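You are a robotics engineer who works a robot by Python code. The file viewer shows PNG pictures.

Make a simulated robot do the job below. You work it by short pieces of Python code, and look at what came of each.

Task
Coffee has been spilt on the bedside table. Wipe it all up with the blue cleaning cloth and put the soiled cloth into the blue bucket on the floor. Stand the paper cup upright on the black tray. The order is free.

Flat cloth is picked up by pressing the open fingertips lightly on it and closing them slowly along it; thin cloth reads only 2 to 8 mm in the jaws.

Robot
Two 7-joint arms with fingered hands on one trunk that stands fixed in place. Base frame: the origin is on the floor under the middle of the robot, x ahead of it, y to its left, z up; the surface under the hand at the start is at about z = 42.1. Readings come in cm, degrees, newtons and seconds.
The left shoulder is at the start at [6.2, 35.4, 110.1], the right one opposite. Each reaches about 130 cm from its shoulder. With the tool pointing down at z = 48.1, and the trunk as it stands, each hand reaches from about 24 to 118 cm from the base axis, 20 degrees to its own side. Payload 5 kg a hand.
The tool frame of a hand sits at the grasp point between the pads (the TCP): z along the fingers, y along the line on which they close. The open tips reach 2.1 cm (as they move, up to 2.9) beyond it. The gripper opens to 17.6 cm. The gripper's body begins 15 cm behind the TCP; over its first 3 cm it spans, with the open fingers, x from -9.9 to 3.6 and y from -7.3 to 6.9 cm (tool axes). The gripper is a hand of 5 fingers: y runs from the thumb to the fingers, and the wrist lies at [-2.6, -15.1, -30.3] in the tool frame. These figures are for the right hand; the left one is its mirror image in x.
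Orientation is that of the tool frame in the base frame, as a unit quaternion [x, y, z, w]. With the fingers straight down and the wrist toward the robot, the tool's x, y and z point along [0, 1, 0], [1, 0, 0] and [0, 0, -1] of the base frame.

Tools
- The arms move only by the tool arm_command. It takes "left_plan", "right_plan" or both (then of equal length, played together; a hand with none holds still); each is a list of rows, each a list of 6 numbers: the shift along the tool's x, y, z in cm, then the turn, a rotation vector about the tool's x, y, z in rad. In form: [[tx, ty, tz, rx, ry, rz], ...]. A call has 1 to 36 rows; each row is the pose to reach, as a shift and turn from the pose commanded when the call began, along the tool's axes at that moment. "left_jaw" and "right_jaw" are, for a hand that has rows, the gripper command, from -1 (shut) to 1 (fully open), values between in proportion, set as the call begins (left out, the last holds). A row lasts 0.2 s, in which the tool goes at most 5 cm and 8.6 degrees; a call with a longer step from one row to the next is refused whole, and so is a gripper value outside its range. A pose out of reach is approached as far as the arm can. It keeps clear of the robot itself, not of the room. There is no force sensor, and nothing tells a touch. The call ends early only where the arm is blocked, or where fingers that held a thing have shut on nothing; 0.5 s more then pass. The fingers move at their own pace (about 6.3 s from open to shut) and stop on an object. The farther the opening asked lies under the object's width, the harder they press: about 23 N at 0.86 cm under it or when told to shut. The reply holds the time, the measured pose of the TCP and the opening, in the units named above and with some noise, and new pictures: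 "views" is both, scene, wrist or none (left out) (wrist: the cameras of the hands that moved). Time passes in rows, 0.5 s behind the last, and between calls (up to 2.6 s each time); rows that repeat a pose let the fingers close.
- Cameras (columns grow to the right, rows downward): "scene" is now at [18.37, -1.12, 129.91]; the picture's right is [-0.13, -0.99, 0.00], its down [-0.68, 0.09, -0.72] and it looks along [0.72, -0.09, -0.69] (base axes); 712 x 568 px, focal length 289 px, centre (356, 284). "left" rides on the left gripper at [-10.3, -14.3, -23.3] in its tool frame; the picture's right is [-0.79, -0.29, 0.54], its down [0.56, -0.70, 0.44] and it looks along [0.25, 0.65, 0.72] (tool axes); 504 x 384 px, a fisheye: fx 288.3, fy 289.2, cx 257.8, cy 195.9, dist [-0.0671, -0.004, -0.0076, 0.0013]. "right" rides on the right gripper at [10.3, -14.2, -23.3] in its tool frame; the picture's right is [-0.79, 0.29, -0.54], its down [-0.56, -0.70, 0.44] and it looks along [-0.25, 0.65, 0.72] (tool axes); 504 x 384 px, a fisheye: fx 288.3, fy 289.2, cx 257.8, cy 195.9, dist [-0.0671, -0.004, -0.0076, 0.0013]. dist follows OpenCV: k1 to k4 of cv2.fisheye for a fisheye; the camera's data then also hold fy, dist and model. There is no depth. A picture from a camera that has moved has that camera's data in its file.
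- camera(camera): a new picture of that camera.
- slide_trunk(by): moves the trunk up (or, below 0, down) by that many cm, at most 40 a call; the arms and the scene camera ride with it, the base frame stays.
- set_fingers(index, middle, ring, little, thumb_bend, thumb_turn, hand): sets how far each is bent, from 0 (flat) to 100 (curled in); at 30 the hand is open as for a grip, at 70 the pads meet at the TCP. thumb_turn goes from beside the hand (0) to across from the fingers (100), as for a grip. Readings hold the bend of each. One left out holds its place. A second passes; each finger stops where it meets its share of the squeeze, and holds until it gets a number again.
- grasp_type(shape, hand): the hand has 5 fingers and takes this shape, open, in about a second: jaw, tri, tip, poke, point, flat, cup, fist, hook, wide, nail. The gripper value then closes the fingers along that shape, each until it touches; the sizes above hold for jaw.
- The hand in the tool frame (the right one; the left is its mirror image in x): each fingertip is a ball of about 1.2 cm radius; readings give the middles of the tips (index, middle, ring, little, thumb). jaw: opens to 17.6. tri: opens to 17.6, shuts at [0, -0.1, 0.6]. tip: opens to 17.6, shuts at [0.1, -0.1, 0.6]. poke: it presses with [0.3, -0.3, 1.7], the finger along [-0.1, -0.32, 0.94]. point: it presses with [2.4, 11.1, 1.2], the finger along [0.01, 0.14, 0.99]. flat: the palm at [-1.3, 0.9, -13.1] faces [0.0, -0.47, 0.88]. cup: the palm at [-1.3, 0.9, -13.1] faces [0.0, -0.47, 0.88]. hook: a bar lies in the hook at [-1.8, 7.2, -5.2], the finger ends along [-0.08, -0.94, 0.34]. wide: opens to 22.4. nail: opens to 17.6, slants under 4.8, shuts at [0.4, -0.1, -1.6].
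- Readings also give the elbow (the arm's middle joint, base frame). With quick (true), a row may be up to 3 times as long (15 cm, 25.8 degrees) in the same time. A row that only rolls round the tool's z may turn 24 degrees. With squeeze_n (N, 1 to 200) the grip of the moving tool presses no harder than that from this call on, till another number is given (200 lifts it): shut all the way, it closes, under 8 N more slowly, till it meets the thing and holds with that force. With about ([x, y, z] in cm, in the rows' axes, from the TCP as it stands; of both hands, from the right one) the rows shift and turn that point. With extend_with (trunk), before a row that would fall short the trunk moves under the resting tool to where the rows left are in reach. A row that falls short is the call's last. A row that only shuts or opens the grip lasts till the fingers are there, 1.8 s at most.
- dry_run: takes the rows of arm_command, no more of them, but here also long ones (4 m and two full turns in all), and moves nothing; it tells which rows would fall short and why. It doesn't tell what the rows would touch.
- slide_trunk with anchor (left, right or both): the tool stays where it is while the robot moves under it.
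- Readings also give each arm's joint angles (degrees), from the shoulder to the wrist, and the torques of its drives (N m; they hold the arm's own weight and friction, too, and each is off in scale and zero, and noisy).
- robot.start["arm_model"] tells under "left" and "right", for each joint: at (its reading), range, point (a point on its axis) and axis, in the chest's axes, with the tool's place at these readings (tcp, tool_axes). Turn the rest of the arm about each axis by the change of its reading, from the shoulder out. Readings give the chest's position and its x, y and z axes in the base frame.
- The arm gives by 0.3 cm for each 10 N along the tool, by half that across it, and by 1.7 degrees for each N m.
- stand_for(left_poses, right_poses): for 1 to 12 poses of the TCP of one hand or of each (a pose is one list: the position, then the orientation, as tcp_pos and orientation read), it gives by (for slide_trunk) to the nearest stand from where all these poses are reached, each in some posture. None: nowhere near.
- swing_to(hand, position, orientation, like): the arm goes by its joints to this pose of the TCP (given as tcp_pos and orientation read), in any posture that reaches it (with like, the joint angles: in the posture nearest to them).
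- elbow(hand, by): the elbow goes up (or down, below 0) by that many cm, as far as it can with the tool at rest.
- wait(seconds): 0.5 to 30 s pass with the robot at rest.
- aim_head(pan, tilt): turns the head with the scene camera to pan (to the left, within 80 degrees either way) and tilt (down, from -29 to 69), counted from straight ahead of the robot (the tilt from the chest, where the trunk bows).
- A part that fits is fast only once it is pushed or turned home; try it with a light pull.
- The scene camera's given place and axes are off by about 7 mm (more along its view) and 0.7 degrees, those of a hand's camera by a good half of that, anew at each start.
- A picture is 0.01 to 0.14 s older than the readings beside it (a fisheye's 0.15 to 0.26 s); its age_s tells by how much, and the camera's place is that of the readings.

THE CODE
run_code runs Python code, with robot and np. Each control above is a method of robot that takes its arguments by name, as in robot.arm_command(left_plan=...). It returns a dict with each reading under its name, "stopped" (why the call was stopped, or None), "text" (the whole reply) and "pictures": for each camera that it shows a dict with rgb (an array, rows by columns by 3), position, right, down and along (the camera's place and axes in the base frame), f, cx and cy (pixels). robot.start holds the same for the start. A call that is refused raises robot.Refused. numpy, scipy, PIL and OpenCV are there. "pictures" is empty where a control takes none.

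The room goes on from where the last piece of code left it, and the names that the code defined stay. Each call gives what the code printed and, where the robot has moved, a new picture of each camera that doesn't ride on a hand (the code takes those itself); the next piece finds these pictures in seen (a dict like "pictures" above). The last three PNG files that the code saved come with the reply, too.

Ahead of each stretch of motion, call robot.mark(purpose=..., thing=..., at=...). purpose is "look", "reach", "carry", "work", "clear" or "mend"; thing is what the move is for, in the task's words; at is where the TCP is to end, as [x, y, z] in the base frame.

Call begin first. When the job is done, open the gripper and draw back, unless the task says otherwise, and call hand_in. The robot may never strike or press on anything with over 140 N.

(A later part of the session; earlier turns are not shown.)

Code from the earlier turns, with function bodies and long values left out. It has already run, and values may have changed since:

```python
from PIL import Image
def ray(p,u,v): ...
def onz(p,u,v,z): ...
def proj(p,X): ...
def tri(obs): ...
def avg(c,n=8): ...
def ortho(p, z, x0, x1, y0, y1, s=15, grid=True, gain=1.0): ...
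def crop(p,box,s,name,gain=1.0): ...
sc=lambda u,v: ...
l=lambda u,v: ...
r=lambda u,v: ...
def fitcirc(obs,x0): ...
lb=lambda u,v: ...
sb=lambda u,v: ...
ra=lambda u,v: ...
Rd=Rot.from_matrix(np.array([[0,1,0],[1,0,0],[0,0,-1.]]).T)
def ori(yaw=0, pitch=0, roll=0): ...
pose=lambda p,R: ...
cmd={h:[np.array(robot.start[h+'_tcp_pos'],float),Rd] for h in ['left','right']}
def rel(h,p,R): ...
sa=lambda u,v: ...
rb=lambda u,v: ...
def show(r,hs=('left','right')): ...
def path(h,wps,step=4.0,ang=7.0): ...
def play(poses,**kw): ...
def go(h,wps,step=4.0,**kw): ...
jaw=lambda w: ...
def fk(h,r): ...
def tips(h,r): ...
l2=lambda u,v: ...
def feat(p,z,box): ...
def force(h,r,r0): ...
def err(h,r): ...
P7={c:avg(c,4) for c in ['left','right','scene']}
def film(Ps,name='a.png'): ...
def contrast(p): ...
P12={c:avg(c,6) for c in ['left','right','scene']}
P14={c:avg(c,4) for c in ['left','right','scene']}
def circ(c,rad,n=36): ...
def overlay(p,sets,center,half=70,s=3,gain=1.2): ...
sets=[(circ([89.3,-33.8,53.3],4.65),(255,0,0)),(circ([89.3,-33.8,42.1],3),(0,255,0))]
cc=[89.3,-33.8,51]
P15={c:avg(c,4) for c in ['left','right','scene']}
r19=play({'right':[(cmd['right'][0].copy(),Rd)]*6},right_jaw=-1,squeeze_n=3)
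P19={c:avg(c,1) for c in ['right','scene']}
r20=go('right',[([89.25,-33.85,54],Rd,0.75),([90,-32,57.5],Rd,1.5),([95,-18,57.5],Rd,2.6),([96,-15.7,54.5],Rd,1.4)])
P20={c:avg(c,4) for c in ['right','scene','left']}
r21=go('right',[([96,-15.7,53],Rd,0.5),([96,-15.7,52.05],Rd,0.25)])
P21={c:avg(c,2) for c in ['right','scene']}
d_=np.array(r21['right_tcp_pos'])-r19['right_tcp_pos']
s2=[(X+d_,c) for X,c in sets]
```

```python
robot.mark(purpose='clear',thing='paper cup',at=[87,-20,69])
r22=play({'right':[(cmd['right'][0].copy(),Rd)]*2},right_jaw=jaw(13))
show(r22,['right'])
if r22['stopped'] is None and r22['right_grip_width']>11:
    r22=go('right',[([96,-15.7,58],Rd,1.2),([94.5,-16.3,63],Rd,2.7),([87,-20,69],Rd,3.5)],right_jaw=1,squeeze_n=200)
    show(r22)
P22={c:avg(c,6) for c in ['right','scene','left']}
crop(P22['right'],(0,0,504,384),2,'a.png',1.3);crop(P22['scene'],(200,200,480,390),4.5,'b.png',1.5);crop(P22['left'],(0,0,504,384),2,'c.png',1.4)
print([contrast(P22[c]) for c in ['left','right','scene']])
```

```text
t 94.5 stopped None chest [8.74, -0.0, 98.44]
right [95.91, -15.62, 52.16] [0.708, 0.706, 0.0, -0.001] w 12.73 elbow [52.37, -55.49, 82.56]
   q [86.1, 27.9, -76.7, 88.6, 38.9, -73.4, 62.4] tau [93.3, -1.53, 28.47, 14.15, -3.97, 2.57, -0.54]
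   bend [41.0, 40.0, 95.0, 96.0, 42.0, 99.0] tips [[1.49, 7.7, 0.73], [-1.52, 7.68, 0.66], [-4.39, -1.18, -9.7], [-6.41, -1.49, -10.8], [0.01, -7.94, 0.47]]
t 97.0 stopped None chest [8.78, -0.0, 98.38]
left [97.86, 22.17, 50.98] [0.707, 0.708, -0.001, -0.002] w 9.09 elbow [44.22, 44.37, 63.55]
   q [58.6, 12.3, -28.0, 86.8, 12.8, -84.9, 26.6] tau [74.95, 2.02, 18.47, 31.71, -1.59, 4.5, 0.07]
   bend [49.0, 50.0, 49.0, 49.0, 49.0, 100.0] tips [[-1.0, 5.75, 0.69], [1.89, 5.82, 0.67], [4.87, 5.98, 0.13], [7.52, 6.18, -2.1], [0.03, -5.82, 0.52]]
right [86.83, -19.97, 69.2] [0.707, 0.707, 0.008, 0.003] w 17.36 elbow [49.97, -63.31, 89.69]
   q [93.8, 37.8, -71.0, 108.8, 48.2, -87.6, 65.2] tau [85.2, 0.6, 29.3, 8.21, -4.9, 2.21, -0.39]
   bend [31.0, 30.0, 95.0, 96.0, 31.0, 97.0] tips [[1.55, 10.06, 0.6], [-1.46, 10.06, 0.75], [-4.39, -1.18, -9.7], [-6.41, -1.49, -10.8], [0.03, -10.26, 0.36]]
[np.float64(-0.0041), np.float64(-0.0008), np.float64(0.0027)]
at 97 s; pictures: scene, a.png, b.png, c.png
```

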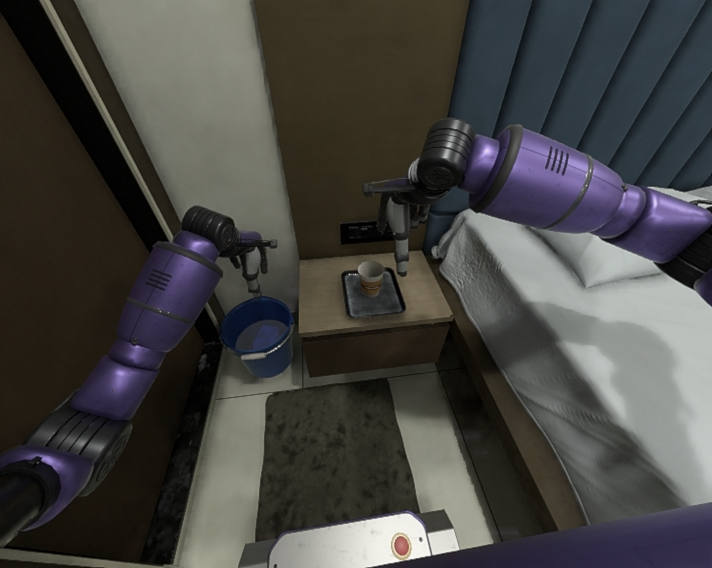

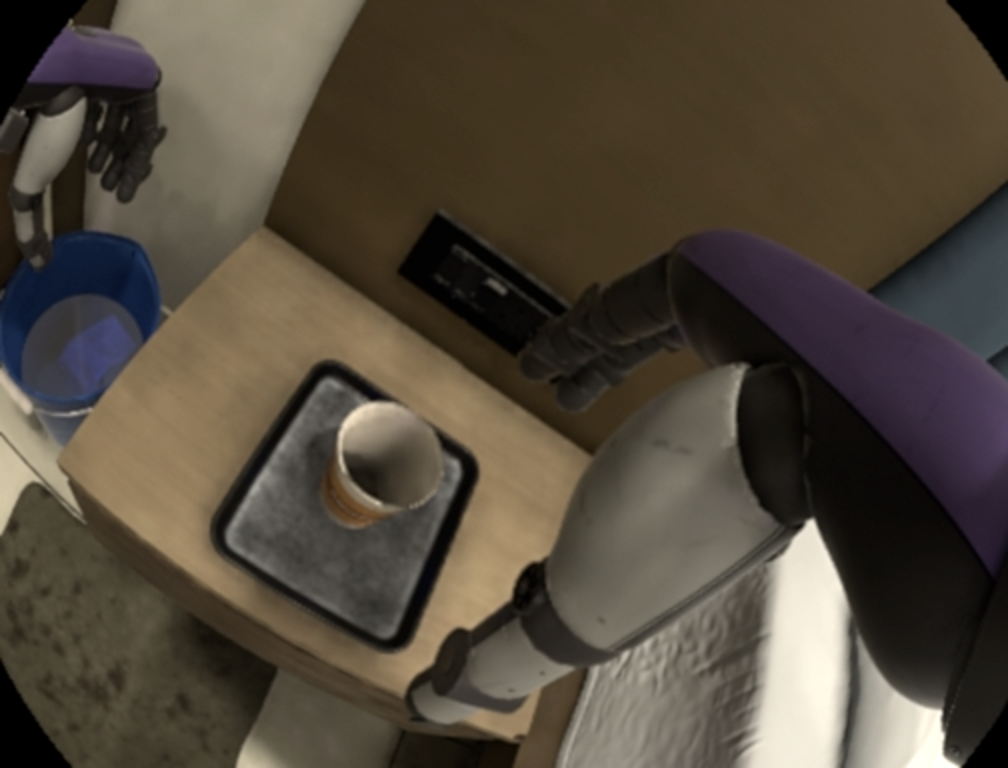

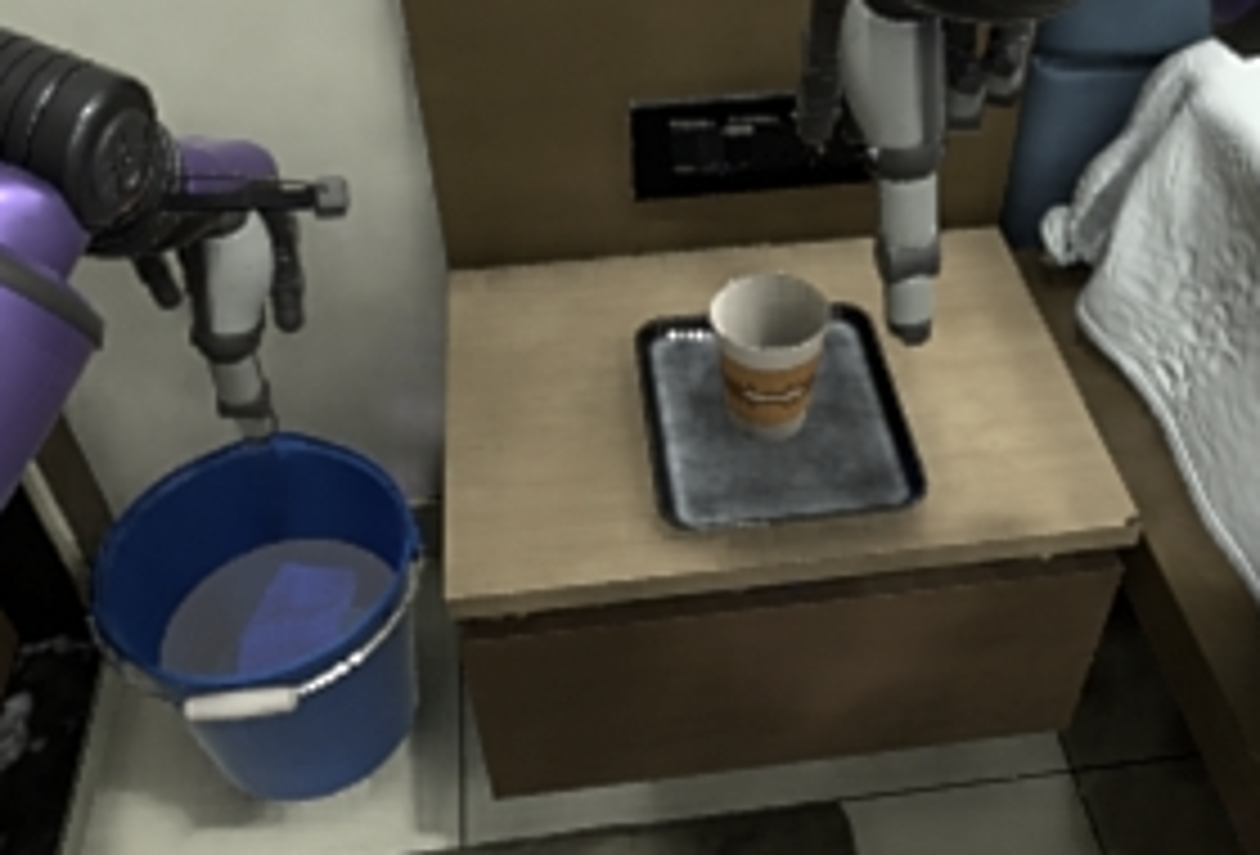

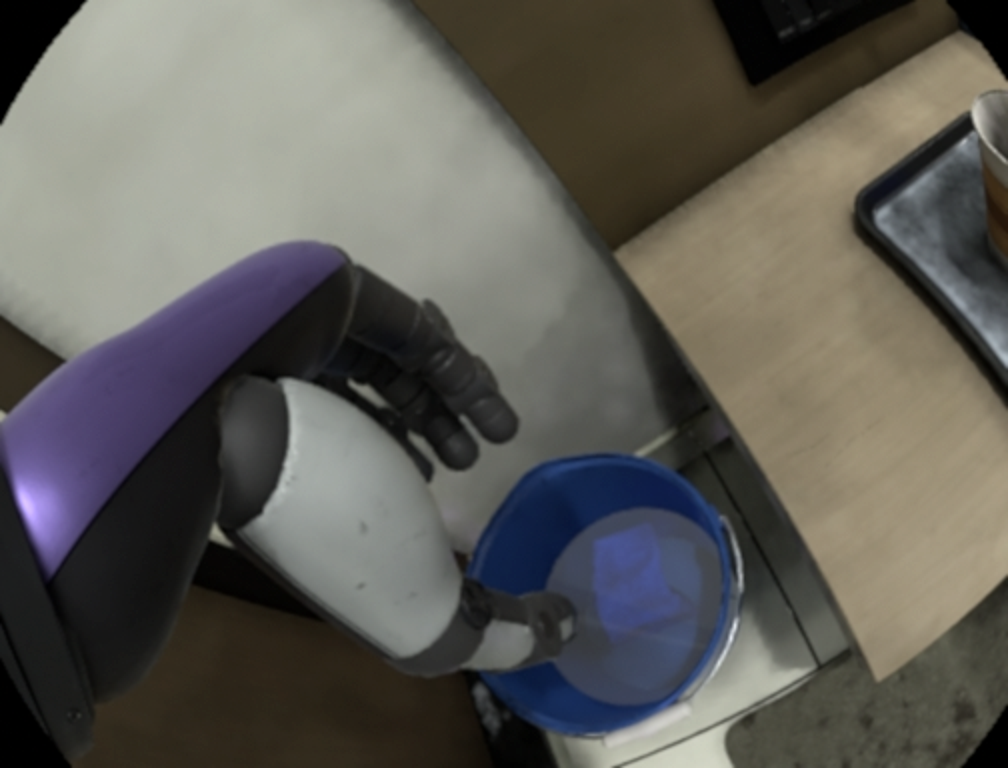

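Request:
hand_in()

```text
Handed in.
```

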